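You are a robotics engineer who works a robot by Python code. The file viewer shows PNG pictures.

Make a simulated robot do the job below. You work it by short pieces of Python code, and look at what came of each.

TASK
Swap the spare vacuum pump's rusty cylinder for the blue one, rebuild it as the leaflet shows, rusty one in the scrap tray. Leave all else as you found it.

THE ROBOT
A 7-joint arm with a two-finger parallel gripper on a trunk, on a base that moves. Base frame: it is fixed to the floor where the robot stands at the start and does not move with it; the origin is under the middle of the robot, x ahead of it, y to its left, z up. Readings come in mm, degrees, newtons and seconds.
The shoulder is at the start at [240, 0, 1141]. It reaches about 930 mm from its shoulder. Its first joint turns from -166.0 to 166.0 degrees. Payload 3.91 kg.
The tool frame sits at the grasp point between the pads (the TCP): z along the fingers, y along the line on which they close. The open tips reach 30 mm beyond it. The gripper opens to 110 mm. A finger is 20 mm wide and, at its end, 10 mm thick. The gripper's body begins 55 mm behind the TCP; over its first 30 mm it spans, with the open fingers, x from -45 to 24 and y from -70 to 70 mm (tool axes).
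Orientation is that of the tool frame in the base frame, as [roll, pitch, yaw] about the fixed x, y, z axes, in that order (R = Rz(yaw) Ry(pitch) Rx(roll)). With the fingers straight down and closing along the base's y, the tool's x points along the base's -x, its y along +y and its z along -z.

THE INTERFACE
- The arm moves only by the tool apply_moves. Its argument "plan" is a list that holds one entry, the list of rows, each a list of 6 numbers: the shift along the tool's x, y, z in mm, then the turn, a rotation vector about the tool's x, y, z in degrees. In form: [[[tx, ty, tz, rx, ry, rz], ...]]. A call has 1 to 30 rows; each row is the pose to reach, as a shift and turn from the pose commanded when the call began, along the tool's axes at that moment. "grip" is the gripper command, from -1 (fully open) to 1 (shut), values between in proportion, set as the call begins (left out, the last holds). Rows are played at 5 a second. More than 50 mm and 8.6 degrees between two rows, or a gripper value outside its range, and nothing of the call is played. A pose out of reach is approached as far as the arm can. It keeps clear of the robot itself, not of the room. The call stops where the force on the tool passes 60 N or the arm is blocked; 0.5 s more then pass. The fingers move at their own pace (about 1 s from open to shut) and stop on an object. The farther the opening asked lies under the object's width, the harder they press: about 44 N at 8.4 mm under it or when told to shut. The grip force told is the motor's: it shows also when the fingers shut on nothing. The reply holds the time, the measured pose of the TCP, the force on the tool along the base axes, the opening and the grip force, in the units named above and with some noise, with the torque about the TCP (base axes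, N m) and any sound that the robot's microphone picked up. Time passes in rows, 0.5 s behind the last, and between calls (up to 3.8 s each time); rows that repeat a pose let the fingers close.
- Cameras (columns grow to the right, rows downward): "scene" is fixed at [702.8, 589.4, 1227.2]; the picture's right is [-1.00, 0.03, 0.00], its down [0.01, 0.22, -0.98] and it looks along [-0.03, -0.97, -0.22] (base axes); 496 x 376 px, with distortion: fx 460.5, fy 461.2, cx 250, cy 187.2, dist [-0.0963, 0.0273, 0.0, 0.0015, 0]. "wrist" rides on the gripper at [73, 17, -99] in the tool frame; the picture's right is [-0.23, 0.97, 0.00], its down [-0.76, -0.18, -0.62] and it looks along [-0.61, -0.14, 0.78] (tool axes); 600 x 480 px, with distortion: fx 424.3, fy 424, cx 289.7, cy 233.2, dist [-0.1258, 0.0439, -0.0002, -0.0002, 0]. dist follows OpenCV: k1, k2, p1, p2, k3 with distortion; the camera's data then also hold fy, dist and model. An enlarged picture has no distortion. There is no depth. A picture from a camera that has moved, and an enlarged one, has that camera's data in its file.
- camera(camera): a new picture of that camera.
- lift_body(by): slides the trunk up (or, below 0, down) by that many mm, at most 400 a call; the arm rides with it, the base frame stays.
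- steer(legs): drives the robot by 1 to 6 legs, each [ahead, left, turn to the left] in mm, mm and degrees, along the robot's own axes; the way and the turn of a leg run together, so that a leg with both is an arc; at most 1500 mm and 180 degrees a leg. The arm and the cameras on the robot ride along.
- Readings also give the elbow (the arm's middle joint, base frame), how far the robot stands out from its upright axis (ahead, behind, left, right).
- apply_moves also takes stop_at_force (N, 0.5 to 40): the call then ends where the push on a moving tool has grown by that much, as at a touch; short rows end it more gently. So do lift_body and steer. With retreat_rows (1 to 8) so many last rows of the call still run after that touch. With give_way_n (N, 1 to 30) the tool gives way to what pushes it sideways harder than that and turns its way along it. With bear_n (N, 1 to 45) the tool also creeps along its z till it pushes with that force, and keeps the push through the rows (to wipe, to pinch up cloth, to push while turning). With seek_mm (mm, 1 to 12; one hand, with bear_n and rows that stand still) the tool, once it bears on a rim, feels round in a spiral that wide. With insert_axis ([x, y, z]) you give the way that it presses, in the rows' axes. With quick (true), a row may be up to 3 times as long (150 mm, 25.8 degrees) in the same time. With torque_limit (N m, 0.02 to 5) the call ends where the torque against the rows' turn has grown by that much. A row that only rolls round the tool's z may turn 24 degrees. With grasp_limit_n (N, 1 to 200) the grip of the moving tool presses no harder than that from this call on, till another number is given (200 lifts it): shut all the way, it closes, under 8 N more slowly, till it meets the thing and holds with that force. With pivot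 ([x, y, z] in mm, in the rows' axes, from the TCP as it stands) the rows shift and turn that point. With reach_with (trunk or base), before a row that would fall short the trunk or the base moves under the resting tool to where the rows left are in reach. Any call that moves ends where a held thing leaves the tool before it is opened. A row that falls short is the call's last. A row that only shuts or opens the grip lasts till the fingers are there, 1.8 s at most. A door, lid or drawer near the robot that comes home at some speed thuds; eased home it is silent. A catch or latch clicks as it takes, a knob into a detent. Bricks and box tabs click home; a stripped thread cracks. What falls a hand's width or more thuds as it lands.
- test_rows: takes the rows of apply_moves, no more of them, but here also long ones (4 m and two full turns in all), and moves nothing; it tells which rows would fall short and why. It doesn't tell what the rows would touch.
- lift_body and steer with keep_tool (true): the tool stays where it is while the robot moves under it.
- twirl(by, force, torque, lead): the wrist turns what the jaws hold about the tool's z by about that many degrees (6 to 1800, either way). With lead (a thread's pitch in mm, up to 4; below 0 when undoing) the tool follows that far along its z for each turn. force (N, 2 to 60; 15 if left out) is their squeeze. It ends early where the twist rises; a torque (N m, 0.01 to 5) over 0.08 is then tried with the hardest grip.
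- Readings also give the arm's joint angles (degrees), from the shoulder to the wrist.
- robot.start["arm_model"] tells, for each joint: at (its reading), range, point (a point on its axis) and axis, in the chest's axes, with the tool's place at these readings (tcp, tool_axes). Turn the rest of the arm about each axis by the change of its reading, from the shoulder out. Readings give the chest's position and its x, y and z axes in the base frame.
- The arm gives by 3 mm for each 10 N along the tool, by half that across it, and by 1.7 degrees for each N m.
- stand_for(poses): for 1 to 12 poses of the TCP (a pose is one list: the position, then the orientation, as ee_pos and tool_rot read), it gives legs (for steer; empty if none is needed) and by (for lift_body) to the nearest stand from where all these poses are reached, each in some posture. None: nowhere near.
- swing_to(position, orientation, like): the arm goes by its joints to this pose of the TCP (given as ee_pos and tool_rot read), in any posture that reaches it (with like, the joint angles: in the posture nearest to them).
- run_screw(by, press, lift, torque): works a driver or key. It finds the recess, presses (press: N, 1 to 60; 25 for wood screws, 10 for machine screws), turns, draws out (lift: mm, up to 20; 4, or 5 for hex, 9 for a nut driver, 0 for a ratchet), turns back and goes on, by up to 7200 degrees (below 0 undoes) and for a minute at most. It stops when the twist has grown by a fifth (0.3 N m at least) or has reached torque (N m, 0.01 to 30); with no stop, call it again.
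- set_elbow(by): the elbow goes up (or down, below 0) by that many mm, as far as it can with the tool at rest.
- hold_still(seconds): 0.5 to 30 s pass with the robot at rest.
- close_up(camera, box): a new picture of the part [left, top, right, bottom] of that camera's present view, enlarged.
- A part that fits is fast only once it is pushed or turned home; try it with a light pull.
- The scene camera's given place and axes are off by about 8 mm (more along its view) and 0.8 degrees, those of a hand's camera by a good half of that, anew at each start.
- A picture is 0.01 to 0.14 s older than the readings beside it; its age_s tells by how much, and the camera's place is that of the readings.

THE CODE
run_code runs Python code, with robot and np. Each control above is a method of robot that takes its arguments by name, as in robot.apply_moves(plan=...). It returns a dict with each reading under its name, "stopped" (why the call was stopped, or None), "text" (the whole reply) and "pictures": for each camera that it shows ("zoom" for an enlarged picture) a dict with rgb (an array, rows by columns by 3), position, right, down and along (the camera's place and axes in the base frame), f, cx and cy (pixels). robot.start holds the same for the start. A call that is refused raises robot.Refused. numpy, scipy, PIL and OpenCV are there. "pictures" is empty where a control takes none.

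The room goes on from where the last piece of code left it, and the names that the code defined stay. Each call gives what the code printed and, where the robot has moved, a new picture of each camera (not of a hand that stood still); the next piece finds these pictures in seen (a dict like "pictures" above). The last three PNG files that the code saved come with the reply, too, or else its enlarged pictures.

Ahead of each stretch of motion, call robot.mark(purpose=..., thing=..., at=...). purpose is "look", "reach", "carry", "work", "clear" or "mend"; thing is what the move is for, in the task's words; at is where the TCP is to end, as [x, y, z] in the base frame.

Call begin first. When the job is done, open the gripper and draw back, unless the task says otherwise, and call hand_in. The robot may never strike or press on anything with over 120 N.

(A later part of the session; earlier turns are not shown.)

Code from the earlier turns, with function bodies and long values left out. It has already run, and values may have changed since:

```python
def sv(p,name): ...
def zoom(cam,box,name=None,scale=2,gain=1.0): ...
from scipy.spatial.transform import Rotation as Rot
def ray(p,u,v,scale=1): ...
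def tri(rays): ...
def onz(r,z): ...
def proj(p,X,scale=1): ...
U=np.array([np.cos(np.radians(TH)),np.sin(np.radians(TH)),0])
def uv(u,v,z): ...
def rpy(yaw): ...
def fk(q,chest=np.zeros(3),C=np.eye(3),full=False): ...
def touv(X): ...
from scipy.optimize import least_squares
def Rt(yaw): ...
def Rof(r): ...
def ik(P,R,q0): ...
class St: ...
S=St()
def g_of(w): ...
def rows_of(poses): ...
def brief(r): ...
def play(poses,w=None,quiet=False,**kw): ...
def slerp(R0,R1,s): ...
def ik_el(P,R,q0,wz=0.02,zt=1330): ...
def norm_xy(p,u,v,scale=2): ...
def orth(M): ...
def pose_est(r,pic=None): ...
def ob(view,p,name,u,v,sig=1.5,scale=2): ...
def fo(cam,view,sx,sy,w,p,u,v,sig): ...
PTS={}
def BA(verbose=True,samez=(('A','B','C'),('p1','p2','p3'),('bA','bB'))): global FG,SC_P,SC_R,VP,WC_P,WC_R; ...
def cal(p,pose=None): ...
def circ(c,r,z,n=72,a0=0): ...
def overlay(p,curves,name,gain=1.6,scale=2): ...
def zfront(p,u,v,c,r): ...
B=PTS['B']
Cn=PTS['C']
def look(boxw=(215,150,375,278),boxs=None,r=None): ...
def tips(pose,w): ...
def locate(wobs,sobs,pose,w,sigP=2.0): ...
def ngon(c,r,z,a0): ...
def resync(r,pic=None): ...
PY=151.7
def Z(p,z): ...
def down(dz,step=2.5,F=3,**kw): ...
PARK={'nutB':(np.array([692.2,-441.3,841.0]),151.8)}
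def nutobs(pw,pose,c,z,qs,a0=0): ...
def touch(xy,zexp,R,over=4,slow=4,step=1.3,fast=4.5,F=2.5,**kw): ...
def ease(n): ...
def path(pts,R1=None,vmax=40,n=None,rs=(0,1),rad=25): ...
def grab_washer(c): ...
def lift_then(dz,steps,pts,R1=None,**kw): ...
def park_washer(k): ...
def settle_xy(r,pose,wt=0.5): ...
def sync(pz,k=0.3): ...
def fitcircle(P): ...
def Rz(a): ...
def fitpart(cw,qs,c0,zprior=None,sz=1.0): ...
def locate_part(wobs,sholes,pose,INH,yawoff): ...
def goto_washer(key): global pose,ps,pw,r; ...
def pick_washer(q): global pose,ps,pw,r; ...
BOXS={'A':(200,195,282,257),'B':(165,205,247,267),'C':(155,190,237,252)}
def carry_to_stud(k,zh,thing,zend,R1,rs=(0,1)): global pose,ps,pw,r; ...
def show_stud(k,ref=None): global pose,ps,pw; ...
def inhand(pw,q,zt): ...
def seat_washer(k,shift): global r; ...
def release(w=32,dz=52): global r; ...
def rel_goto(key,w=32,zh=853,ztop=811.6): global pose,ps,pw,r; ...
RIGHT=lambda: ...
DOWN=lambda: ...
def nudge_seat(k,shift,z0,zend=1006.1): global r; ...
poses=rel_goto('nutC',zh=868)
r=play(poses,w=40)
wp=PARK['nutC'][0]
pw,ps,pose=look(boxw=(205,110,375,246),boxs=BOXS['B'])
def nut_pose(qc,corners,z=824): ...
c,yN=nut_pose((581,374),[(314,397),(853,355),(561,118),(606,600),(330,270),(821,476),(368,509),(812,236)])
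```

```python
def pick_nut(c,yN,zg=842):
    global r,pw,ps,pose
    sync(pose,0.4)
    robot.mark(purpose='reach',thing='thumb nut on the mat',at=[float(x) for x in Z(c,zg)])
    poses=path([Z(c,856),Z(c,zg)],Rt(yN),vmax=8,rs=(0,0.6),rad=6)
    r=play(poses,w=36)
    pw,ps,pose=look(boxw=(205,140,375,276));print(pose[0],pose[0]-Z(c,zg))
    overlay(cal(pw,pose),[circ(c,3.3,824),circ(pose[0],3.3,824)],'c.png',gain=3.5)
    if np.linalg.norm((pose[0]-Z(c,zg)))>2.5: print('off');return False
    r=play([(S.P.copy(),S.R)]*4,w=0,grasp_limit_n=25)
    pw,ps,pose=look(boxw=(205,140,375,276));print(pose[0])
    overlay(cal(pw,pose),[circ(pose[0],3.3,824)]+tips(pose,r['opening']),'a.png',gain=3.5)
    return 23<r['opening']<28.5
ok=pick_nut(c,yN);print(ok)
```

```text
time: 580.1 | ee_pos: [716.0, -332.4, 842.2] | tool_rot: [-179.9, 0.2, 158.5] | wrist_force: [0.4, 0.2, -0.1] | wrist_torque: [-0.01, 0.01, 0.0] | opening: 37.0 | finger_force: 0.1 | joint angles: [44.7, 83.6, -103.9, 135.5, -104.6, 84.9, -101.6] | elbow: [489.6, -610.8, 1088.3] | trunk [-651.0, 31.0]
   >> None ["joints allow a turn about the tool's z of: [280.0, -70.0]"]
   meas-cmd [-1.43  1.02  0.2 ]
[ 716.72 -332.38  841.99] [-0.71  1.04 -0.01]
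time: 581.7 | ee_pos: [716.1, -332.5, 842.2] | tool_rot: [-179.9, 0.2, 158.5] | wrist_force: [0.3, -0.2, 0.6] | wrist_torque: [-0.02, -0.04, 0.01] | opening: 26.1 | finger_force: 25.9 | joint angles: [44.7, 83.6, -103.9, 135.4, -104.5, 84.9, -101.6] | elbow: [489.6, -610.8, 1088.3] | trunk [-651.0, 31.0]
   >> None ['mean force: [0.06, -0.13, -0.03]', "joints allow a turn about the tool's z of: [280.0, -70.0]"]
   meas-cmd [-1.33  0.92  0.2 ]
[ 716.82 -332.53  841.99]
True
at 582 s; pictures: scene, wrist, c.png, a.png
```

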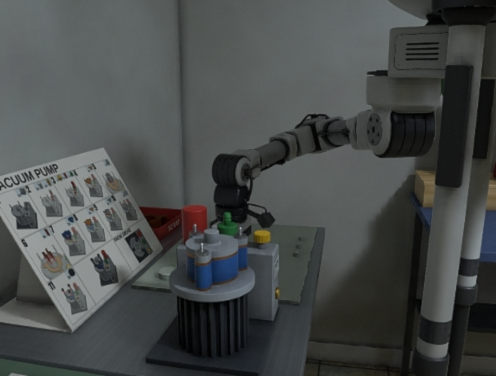

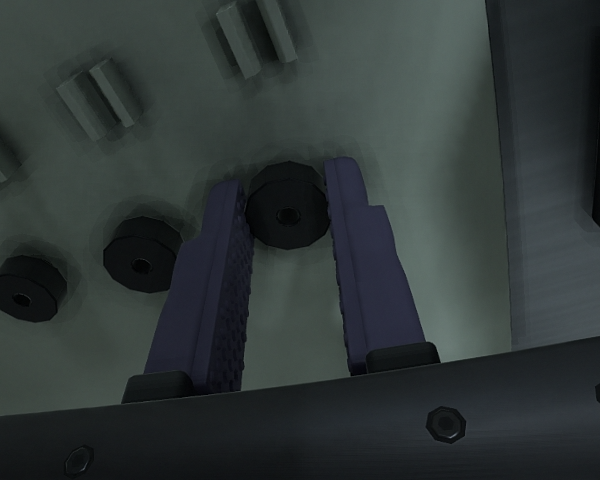

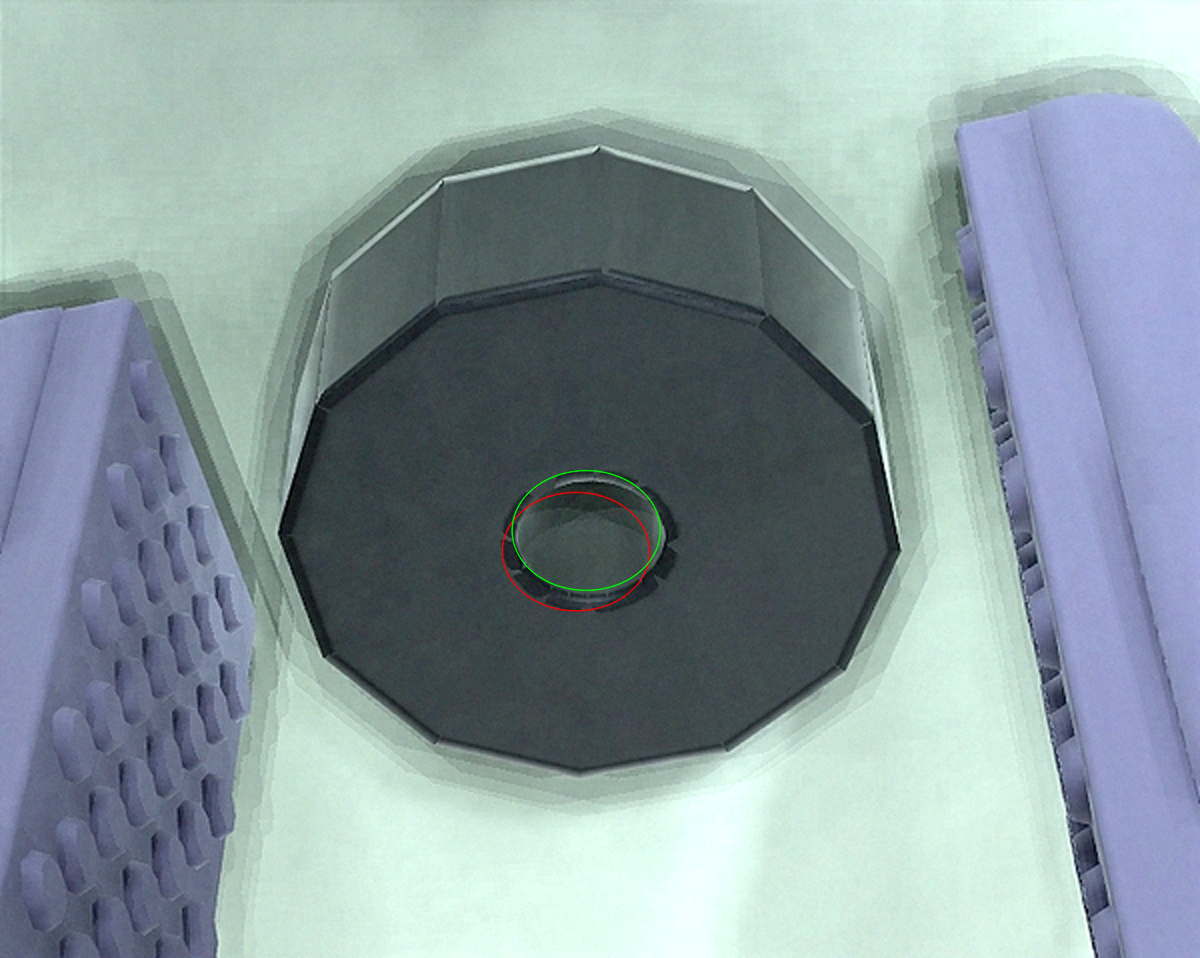

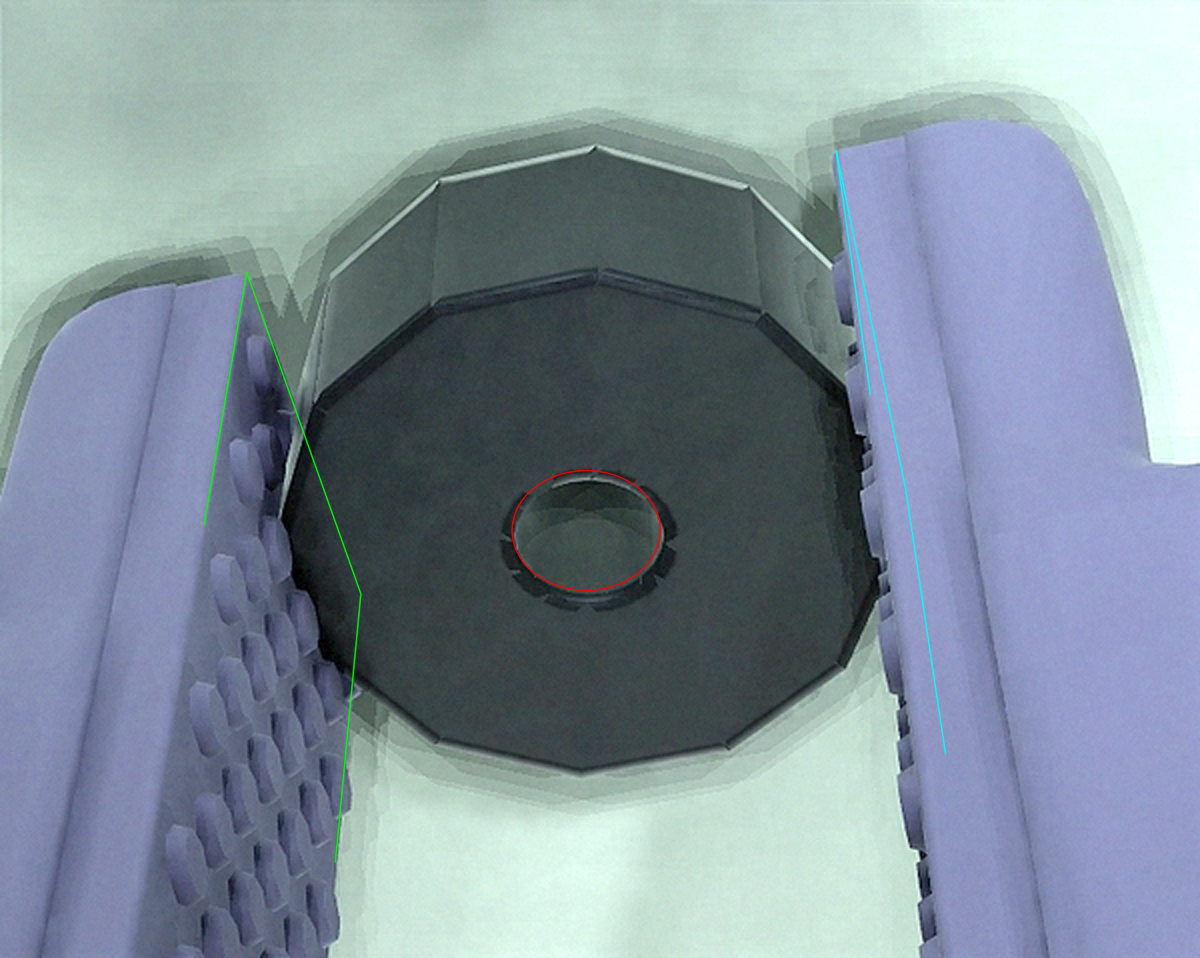

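```python
def nut_inhand(corners):
    cw=cal(pw,(np.zeros(3),np.eye(3)))
    def f(x):
        P=np.array([inhand(pw,q,x[2]) for q in corners])
        return np.linalg.norm(P[:,:2]-x[:2],axis=1)-13.9
    s=least_squares(f,[0,0,18.]);print('nut in hand',s.x,s.fun)
    return s.x
NH=nut_inhand([(598,268),(582,773),(327,657),(843,667),(435,743),(727,750),(436,301),(764,312),(316,405)])
print(inhand(pw,(589,538),18))
sp=seen['scene']
try:
    cs_=cal(sp)
    br=onz(ray(cs_,163,262,1),792);bl=onz(ray(cs_,72,332,1),792)
    o,d=ray(cs_,105,148,1);e=(br-bl)/np.linalg.norm(br-bl);t=((br-o)@e)/(d@e);print('leaflet',bl,br,o+t*d)
except Exception as ex: print(ex)
def carry_nut(k,zh=1047):
    global r,pw,ps,pose
    X=PTS[k]
    S.P=0.5*S.P+0.5*pose[0];S.R=slerp(S.R,Rof(r),0.6)
    robot.mark(purpose='carry',thing='thumb nut onto its stud',at=[float(x) for x in Z(X,1020.5)])
    Xh=Z(X,0)-Z(Rt(PY)@Z(NH,0),0)
    poses=path([Z(S.P,945),Z(uv(0.5*(S.P@U+X@U),-135,0),1072),Z(Xh,1072),Z(Xh,zh)],Rt(PY),vmax=42,rs=(0.1,0.9),rad=[55,55,20])
    assert all(p[2]>1058 for p,_ in poses if touv(p)[1]>-95 and np.linalg.norm(p[:2]-X[:2])>12)
    r=play(poses)
    show_nut(k)
def show_nut(k,ref=None):
    global pw,ps,pose
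    X=PTS[k]
    pw,ps,pose=look(boxw=(205,90,375,226),boxs=BOXS[k]);print(pose[0])
    pp=pose if ref is None else (ref,pose[1])
    cN=pp[0]+pp[1]@NH
    overlay(cal(pw,pp),[circ(X,3,982.3),circ(X,10,982.3),circ(X,10,978.6)],'a.png')
    overlay(cal(ps),[circ(X,2,995)]+tips(pp,r['opening'])+[circ(cN,8,cN[2]-16),circ(cN,14,cN[2])],'b.png')
carry_nut('C')
```

```text
nut in hand [-0.44  0.11 18.06] [ 0.05 -0.08 -0.03 -0.07  0.1   0.09  0.05 -0.02 -0.09]
[-0.38  0.07 18.  ]
leaflet [1003.5  -146.13  792.  ] [ 890.5 -476.4  792. ] [1026.56 -522.95 1069.24]
time: 584.8 | ee_pos: [773.9, -133.6, 1045.5] | tool_rot: [-180.0, -0.3, 151.6] | wrist_force: [0.0, -0.4, -0.2] | wrist_torque: [0.01, -0.01, 0.01] | opening: 26.0 | finger_force: 25.8 | joint angles: [8.1, 104.8, -80.2, 120.8, -72.1, 90.5, -72.7] | elbow: [672.2, -481.8, 1236.4] | trunk [-651.0, 31.0]
   >> None ["joints allow a turn about the tool's z of: [250.0, -100.0]"]
   meas-cmd [-0.68  0.07 -1.5 ]
[ 773.84 -133.41 1046.01]
at 585 s; pictures: scene, wrist, a.png, b.png
```

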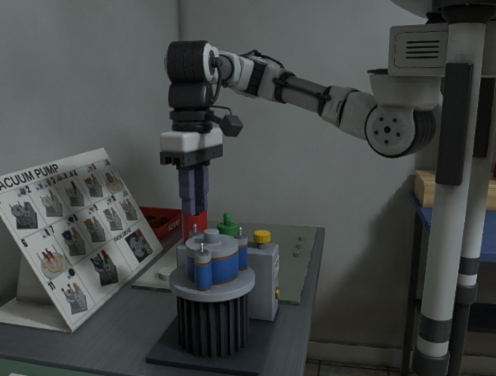

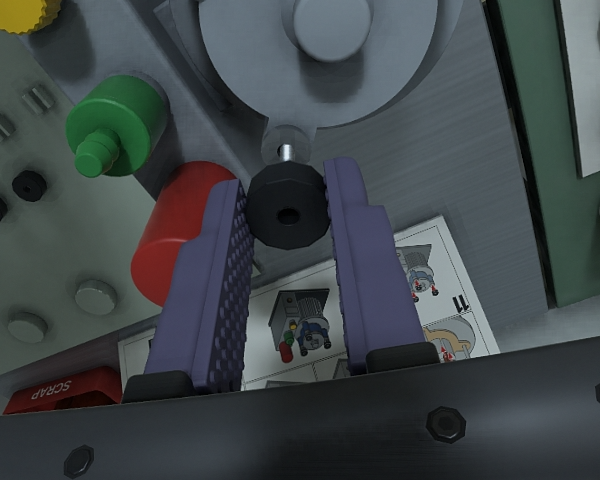

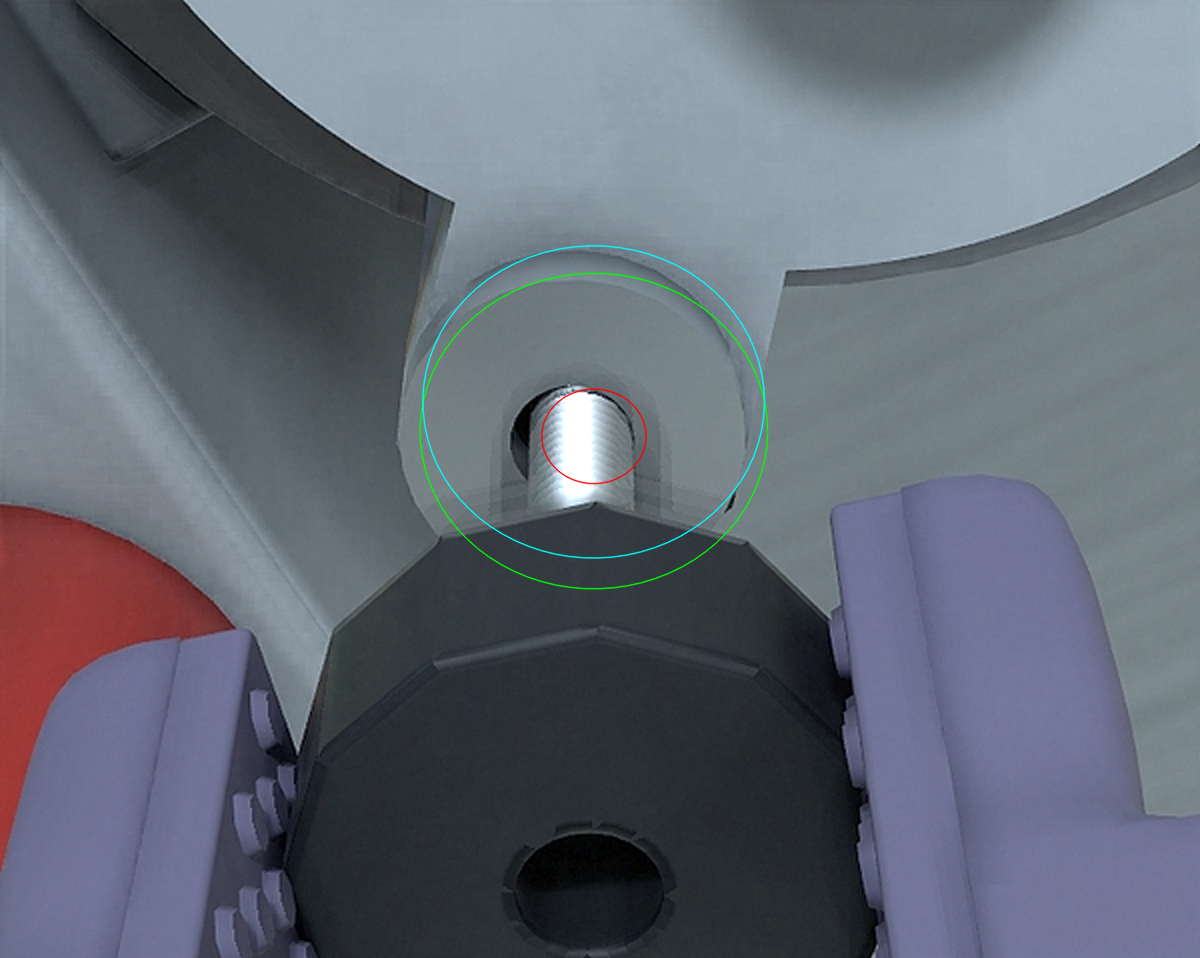

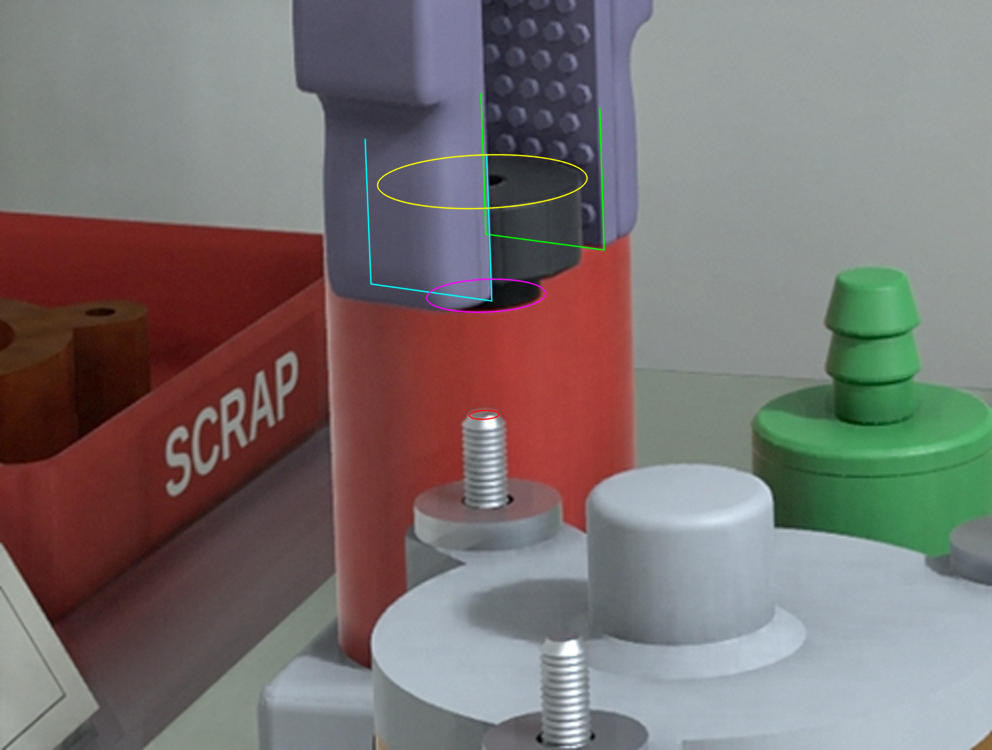

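```python
pz=locate([(pw,582,437,Z(Cn,982.3))],[(ps,601,248,1,-1)],pose,r['opening']);print(pz[0],S.P)
tg=Z(Cn,1032.5)-Z(Rt(PY)@Z(NH,0),0);print(tg,tg-pz[0])
sync(pz,0.45);print(S.P,tg-S.P)
r=play(path([tg],Rt(PY),vmax=6))
show_nut('C',tg)
```

```text
resid [-0.   -0.06  0.09  0.07]
[ 774.13 -132.79 1046.34] [ 774.58 -133.67 1047.  ]
[ 774.58 -133.67 1032.5 ] [  0.45  -0.88 -13.84]
[ 774.33 -133.19 1046.64] [  0.25  -0.49 -14.14]
time: 586.1 | ee_pos: [775.9, -134.9, 1033.9] | tool_rot: [-180.0, -0.3, 151.6] | wrist_force: [-0.4, -0.4, -0.2] | wrist_torque: [-0.03, 0.03, -0.03] | opening: 26.0 | finger_force: 25.7 | joint angles: [8.2, 103.9, -81.7, 121.3, -73.6, 89.6, -72.7] | elbow: [673.0, -483.6, 1231.1] | trunk [-651.0, 31.0]
   >> None ["joints allow a turn about the tool's z of: [250.0, -100.0]"]
   meas-cmd [ 1.32 -1.23  1.4 ]
[ 775.84 -134.91 1033.71]
at 586 s; pictures: scene, wrist, a.png, b.png
```

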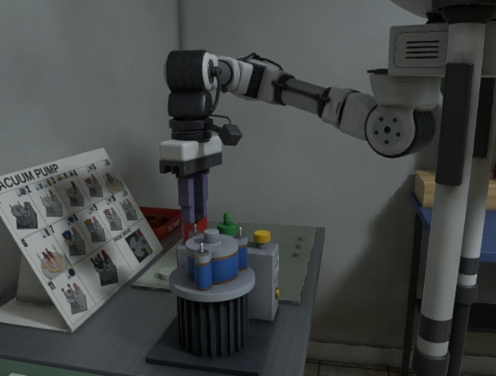

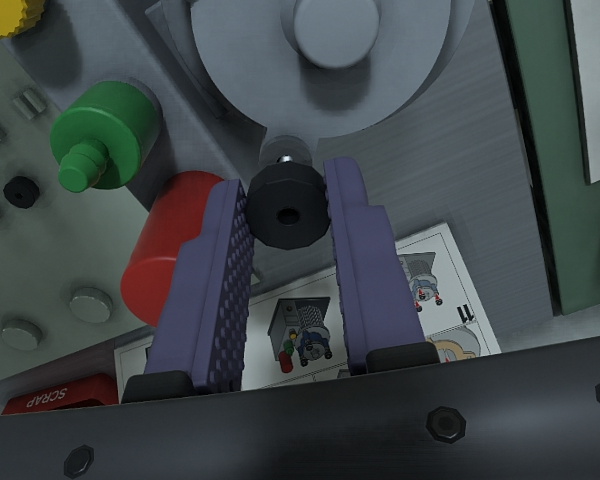

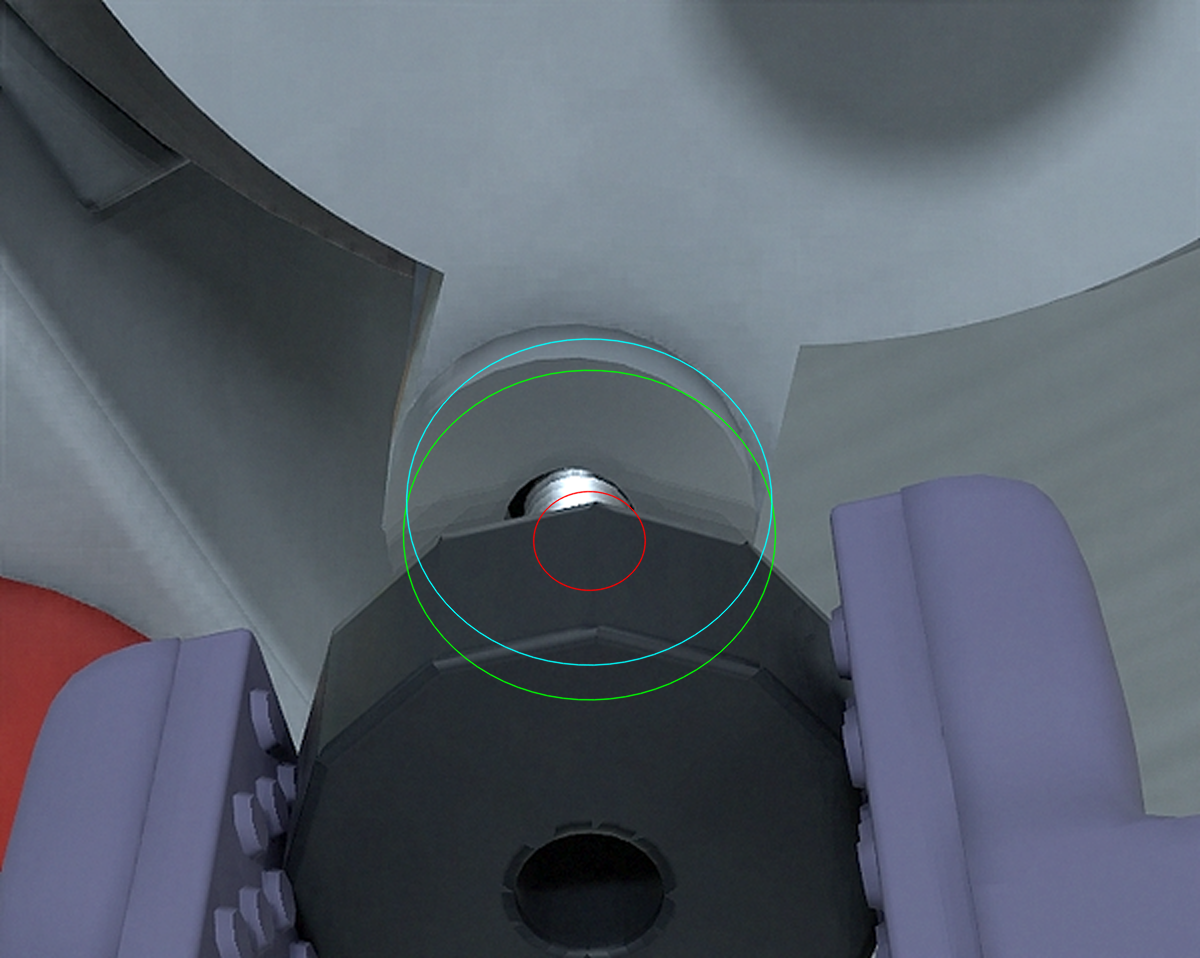

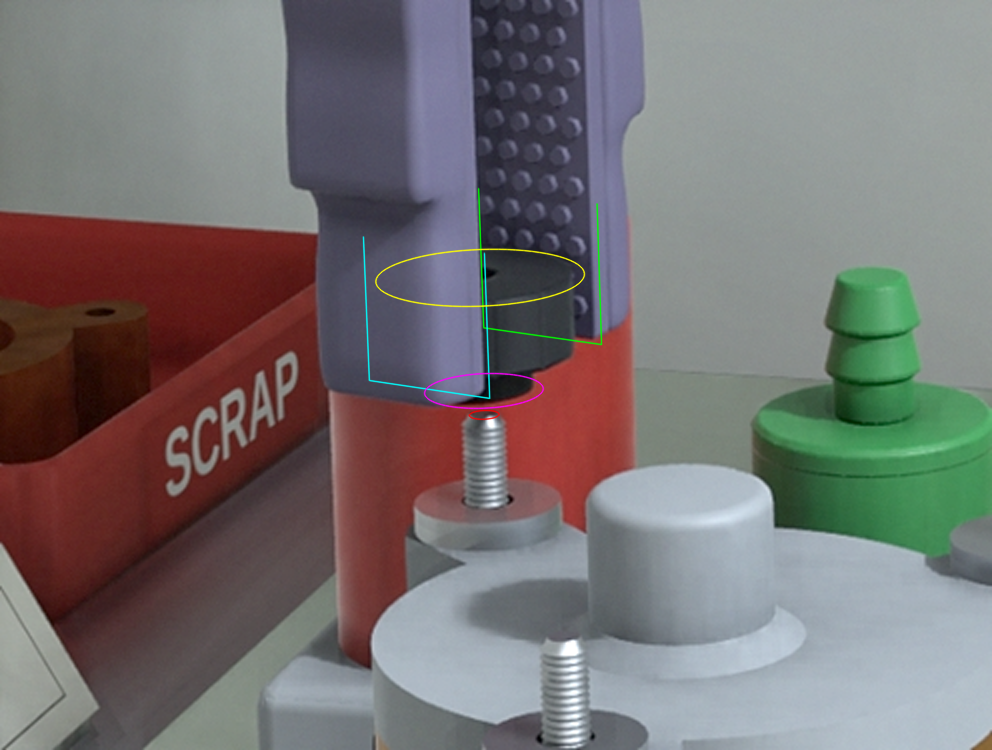

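```python
pz=locate([(pw,581,521,Z(Cn,982.3))],[(ps,593,338,1,-1)],pose,r['opening']);print(pz[0],S.P,tg-pz[0])
```

```text
resid [-0.16 -0.29  0.48  0.2 ]
[ 775.55 -133.92 1033.2 ] [ 774.58 -133.67 1032.5 ] [-0.97  0.25 -0.7 ]
at 586 s; pictures: none, as the robot has not moved
```

```python
def lower_nut(k,shift,F=4):
    global r
    P0=S.P+Z(shift,0);z0=S.P[2]
    poses=[(Z(S.P+0.6*Z(shift,0),z0-1.2),S.R),(Z(P0,z0-2.4),S.R)]+[(Z(P0,z),S.R) for z in np.arange(z0-3.9,1013,-1.5)]
    r=play(poses,stop_at_force=F)
    if r['stopped']: S.P=Z(S.P,r['ee_pos'][2])
    show_nut(k)
lower_nut('C',np.array([-0.85,0.2,0]))
```

```text
time: 588.9 | ee_pos: [774.0, -135.1, 1021.1] | tool_rot: [-180.0, -0.3, 151.6] | wrist_force: [-0.3, 0.2, 0.6] | wrist_torque: [-0.05, 0.02, -0.03] | opening: 26.0 | finger_force: 25.2 | joint angles: [8.1, 103.2, -83.1, 122.0, -75.0, 88.6, -72.2] | elbow: [674.6, -482.8, 1223.9] | trunk [-654.0, 28.0]
   >> stopped in row 11: the force on the tool changed by as much as was asked; the commanded pose now lies on the row's line, as far along as the tool got ["joints allow a turn about the tool's z of: [250.0, -100.0]", "stopped in row 11: the force on the tool changed by as much as was asked; the commanded pose now lies on the row's line, as far along as the tool got"]
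   meas-cmd [ 0.27 -1.63  7.5 ]
[ 774.54 -135.06 1020.91]
at 589 s; pictures: scene, wrist, a.png, b.png
```

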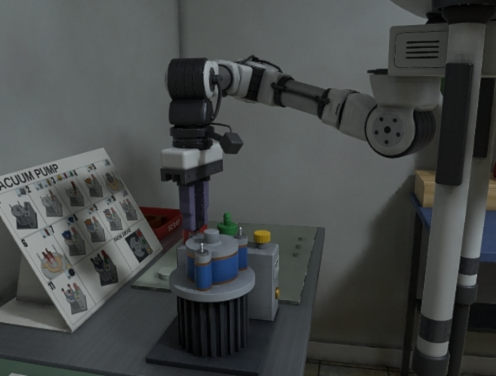

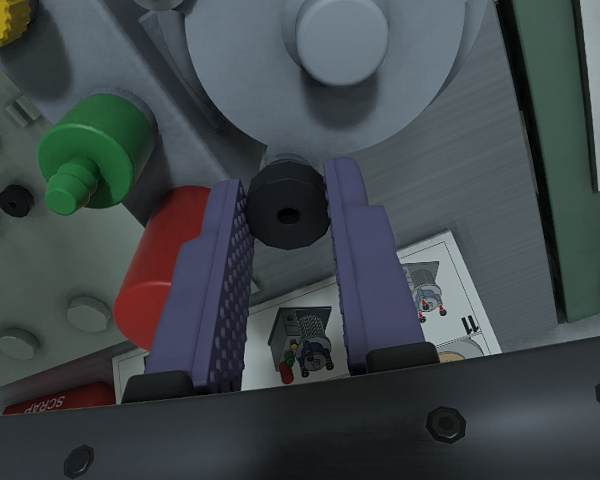

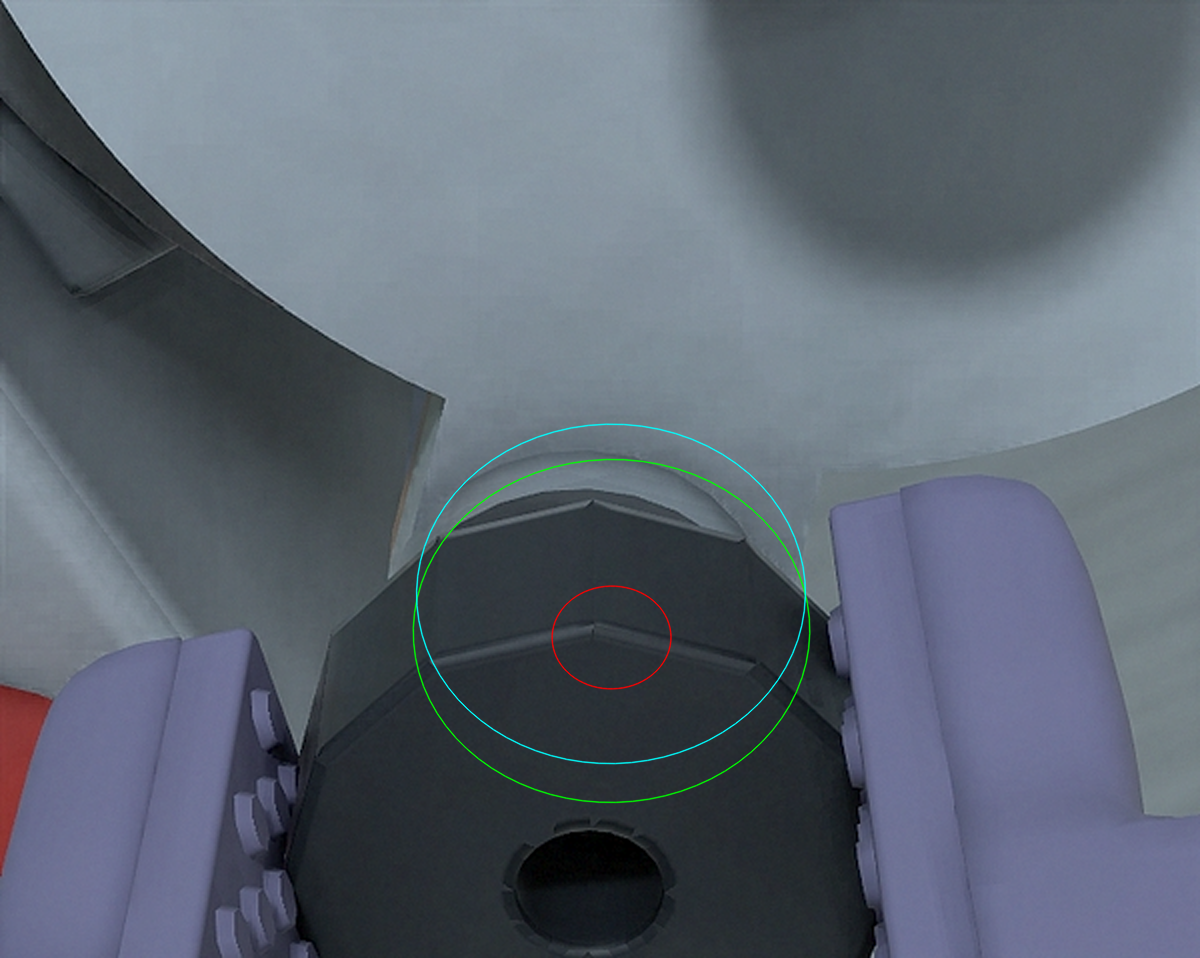

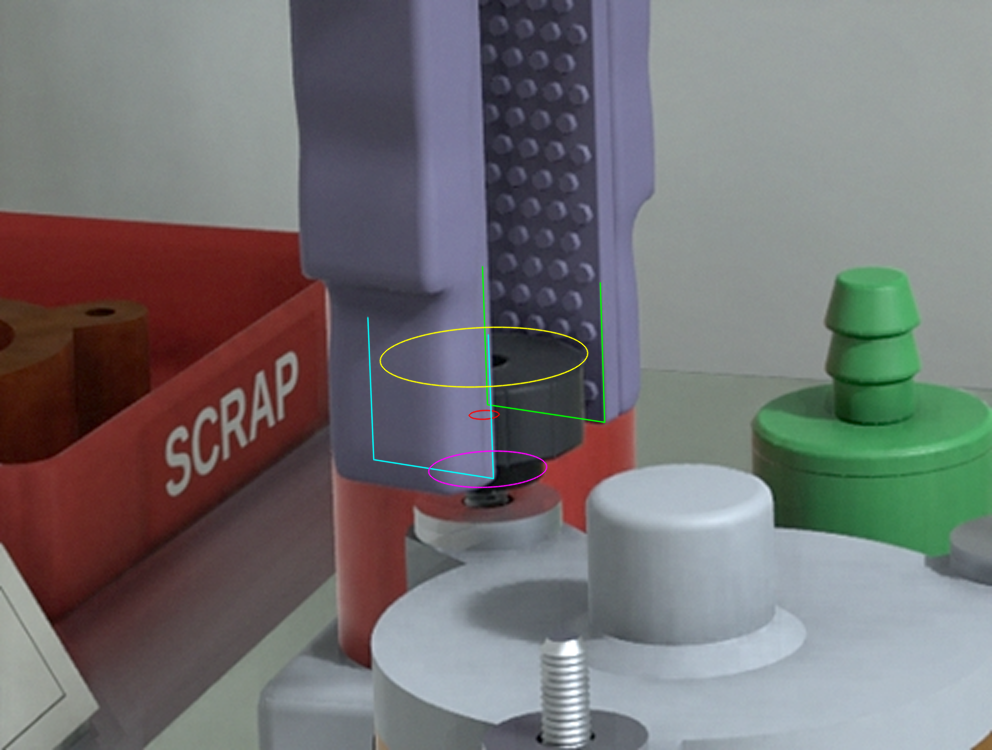

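```python
robot.mark(purpose='work',thing='thumb nut: screw it down',at=[float(x) for x in Z(Cn,1016.5)])
r=robot.twirl(by=1800,force=20,torque=0.6,lead=1.0);print(r['text']);S.last=r
pw,ps,pose=look(boxw=(205,90,375,226),boxs=BOXS['C'],r=r);print(pose[0])
overlay(cal(ps),[circ(Cn,14,998.5),circ(Cn,8,982.3)],'b.png')
overlay(cal(pw,pose),[circ(Cn,3.3,998.5)],'a.png',gain=1.5)
```

```text
time: 648.7
ee_pos: [774.5, -134.5, 1019.0]
tool_rot: [179.9, -0.4, -79.1]
wrist_force: [-0.6, 0.1, -0.2]
mean force: [0.04, -0.21, -0.23]
wrist_torque: [-0.04, 0.0, 0.02]
opening: 40.5
finger_force: 0.0
joint angles: [8.1, 123.6, -94.8, 122.1, -62.7, 69.7, 151.3]
elbow: [642.6, -452.1, 1335.5]
trunk travel left (down, up): [-654.0, 28.0]
robot x, y, heading: [202.6, -126.7, -35.6]
stands out: [618.0, 340.0, 385.0, 340.0]
chest position: [314.5, -209.7, 1139.2]
chest axes: [[0.8166, -0.5772, 0.0], [0.5772, 0.8166, 0.0], [0.0, 0.0, 1.0]]
fingers rolled: 1130.0
strokes: 7
[ 774.68 -134.36 1019.08]
at 649 s; pictures: scene, wrist, b.png, a.png
```

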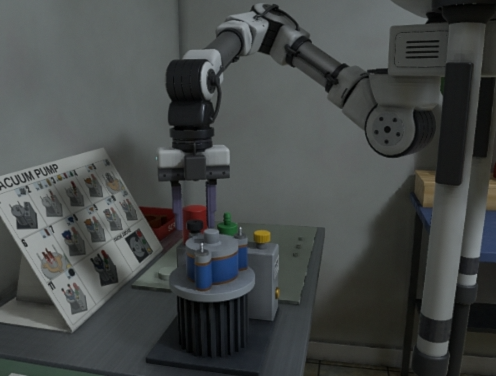

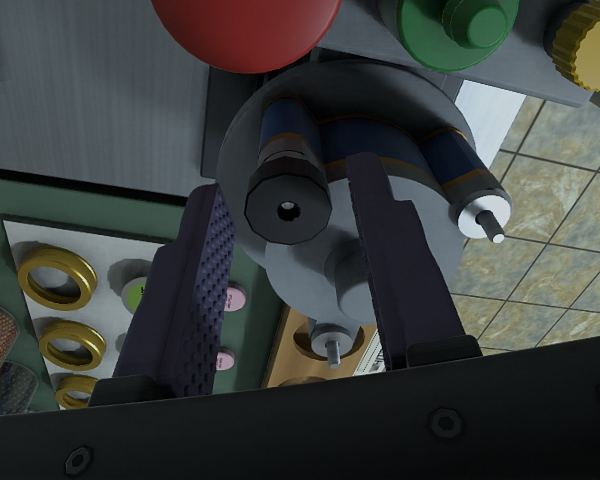

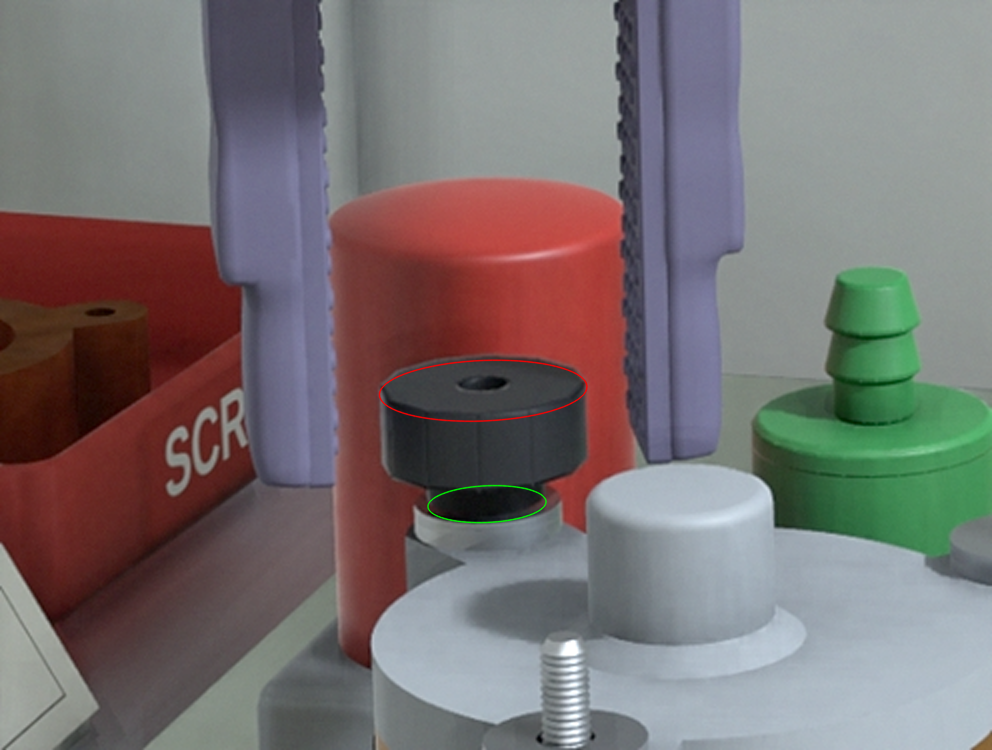

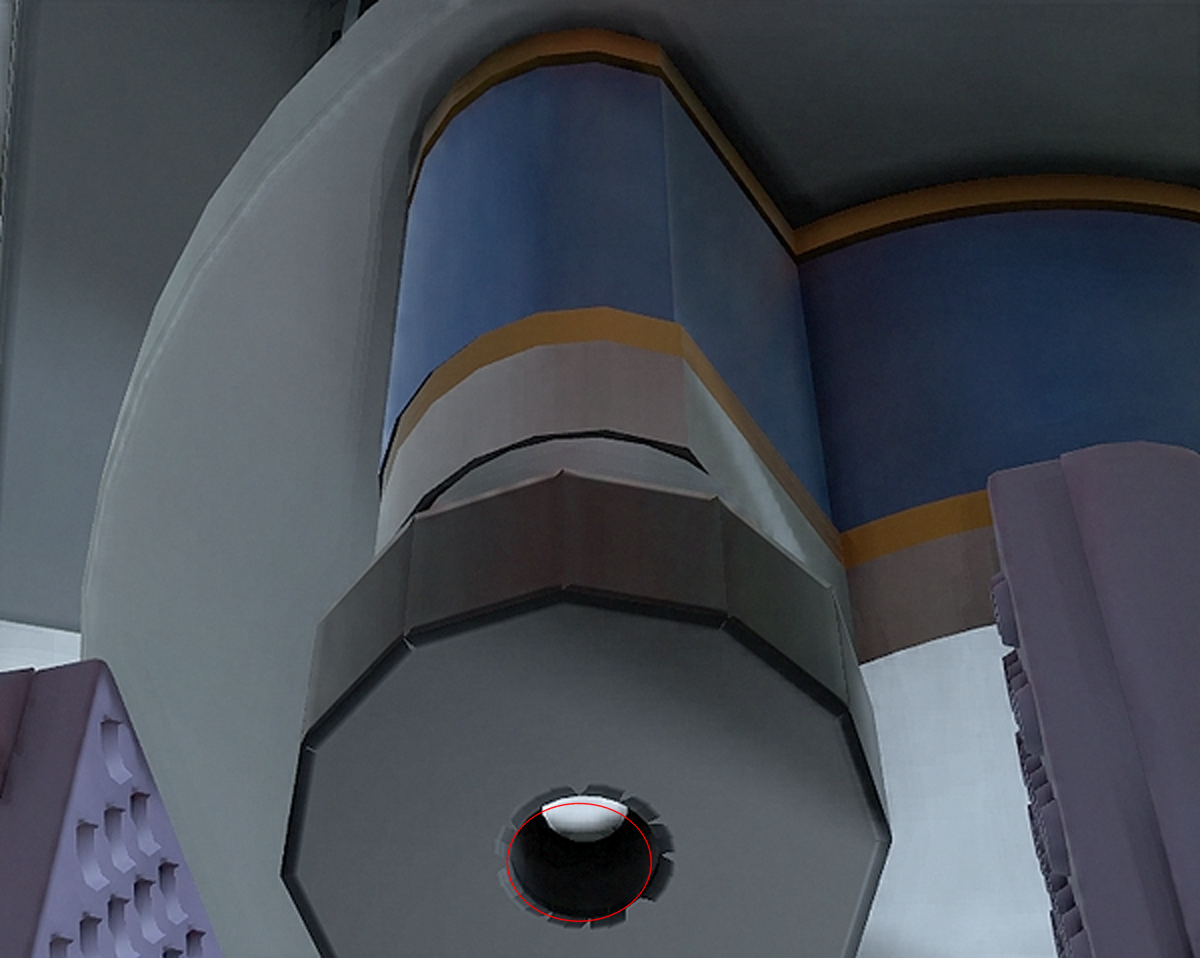

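```python
def tw(k,by,torque=0.6):
    global r,pw,ps,pose
    r=robot.twirl(by=by,force=20,torque=torque,lead=1.0);print(r['text'],r['stopped']);S.last=r
    pw,ps,pose=look(boxw=(205,130,375,266),boxs=BOXS[k],r=r);print(pose[0])
    overlay(cal(ps),[circ(PTS[k],14,998.5),circ(PTS[k],8,982.3)],'b.png')
    overlay(cal(pw,pose),[circ(PTS[k],3.3,998.5)],'a.png',gain=1.5)
tw('C',720)
```

```text
time: 706.7
ee_pos: [775.5, -132.9, 1018.8]
tool_rot: [-180.0, 0.9, 40.1]
wrist_force: [0.2, -0.4, -0.2]
mean force: [-0.17, 0.25, 0.27]
wrist_torque: [-0.03, -0.02, 0.02]
opening: 39.7
finger_force: 0.1
joint angles: [8.0, 109.7, -87.4, 121.5, -71.2, 82.6, 37.2]
elbow: [667.3, -475.4, 1259.8]
trunk travel left (down, up): [-655.0, 28.0]
robot x, y, heading: [202.6, -126.7, -35.6]
stands out: [653.0, 340.0, 423.0, 340.0]
chest position: [314.5, -209.7, 1139.2]
chest axes: [[0.8166, -0.5772, 0.0], [0.5772, 0.8166, 0.0], [0.0, 0.0, 1.0]]
fingers rolled: 589.0
strokes: 6
stopped: the twist at the wrist rose to the torque asked for the twist at the wrist rose to the torque asked for
[ 775.72 -133.41 1018.23]
at 707 s; pictures: scene, wrist, b.png, a.png
```

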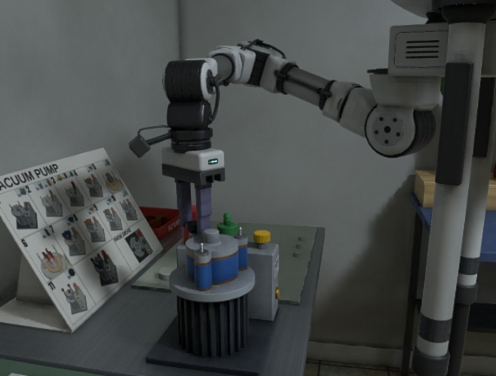

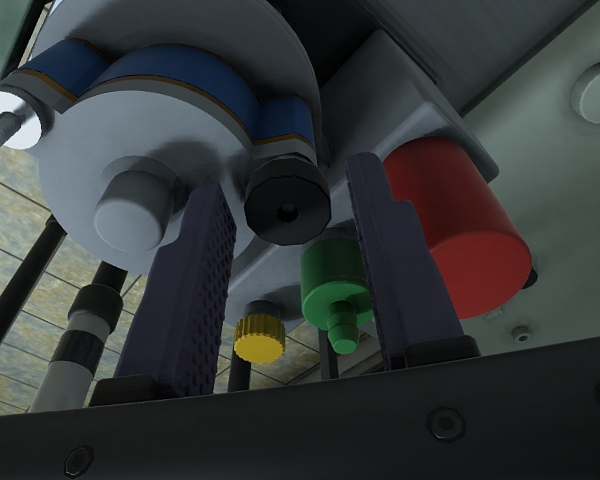

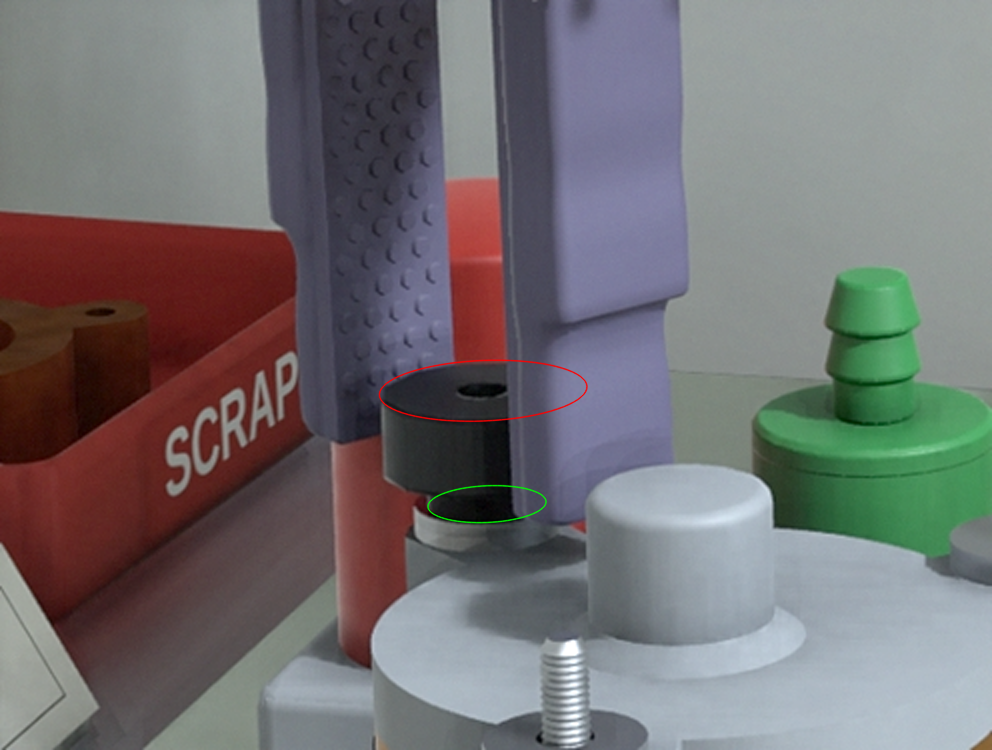

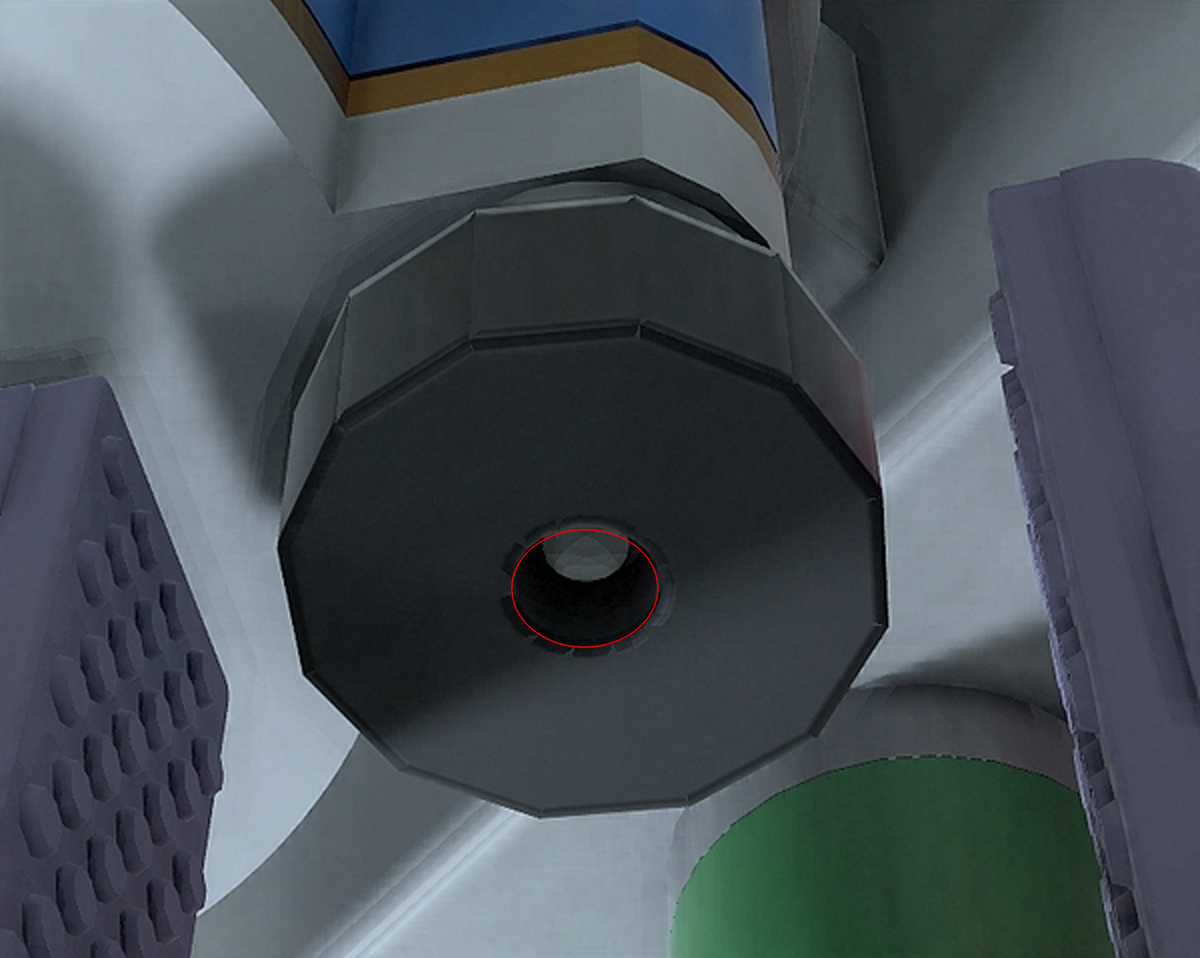

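```python
def goto_nut(key):
    global r,pw,ps,pose
    wp=PARK[key][0]
    resync(r,pw)
    robot.mark(purpose='reach',thing='thumb nut on the mat',at=[float(x) for x in Z(wp,842)])
    pts=[Z(S.P,1066),Z(uv(min(800,0.5*(S.P@U+wp@U)),-135,0),1066),Z(wp,940),Z(wp,868)]
    for vm in (42,38,34,30,26,22,20):
        poses=path(pts,Rt(PY),vmax=vm,rs=(0.08,0.92),rad=[20,60,45])
        Rs=[S.R]+[p[1] for p in poses]
        mx=max(np.degrees(Rot.from_matrix(a.T@b).magnitude()) for a,b in zip(Rs,Rs[1:]))
        if mx<8.4: break
    print(vm,len(poses),mx)
    for p,R in poses: print(np.round(touv(p),0),round(np.degrees(np.arctan2(R[1,0],R[0,0])),1),end=' ; ')
    assert len(poses)<=30 and mx<8.4
    assert all(p[2]>1048 for p,_ in poses if touv(p)[1]>-105 and np.linalg.norm(p[:2]-S.P[:2])>3)
    r=play(poses,w=40)
    pw,ps,pose=look(boxw=(205,110,375,246),boxs=(170,205,275,285));print(pose[0])
    overlay(cal(pw,pose),[circ(wp,14,824),circ(wp,3.3,824)],'a.png',gain=3.0)
    overlay(cal(ps),[circ(PTS[k],14,998.5) for k in 'ABC'],'b.png')
goto_nut('nutA')
```

```text
42 21 7.537322690520435
[ 785.   49. 1026.] 40.2 ; [ 785.   49. 1046.] 40.2 ; [ 785.   37. 1065.] 45.5 ; [ 785.   12. 1066.] 53.0 ; [ 784.  -12. 1066.] 60.6 ; [ 783.  -37. 1066.] 68.1 ; [ 783.  -61. 1066.] 75.6 ; [ 782.  -86. 1066.] 83.2 ; [ 782. -110. 1061.] 90.7 ; [ 781. -132. 1051.] 98.3 ; [ 780. -151. 1035.] 105.8 ; [ 780. -166. 1016.] 113.3 ; [ 779. -180.  995.] 120.9 ; [ 778. -193.  975.] 128.4 ; [ 778. -204.  953.] 135.9 ; [ 777. -211.  929.] 143.5 ; [ 777. -214.  905.] 150.8 ; [ 777. -215.  886.] 151.7 ; [ 777. -215.  874.] 151.7 ; [ 777. -215.  869.] 151.7 ; [ 777. -215.  868.] 151.7 ; time: 711.1 | ee_pos: [708.5, -388.8, 868.0] | tool_rot: [179.9, -0.2, 152.1] | wrist_force: [0.5, -0.1, -0.3] | wrist_torque: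 [0.01, -0.03, 0.01] | opening: 39.7 | finger_force: 0.0 | joint angles: [54.3, 83.4, -99.6, 134.9, -101.3, 87.8, -106.0] | elbow: [434.7, -622.3, 1094.8] | trunk [-655.0, 28.0]
   >> None ["joints allow a turn about the tool's z of: [280.0, -60.0]"]
   meas-cmd [ 1.7 -1.3  0. ]
[ 708.47 -388.63  868.06]
at 711 s; pictures: scene, wrist, a.png, b.png
```

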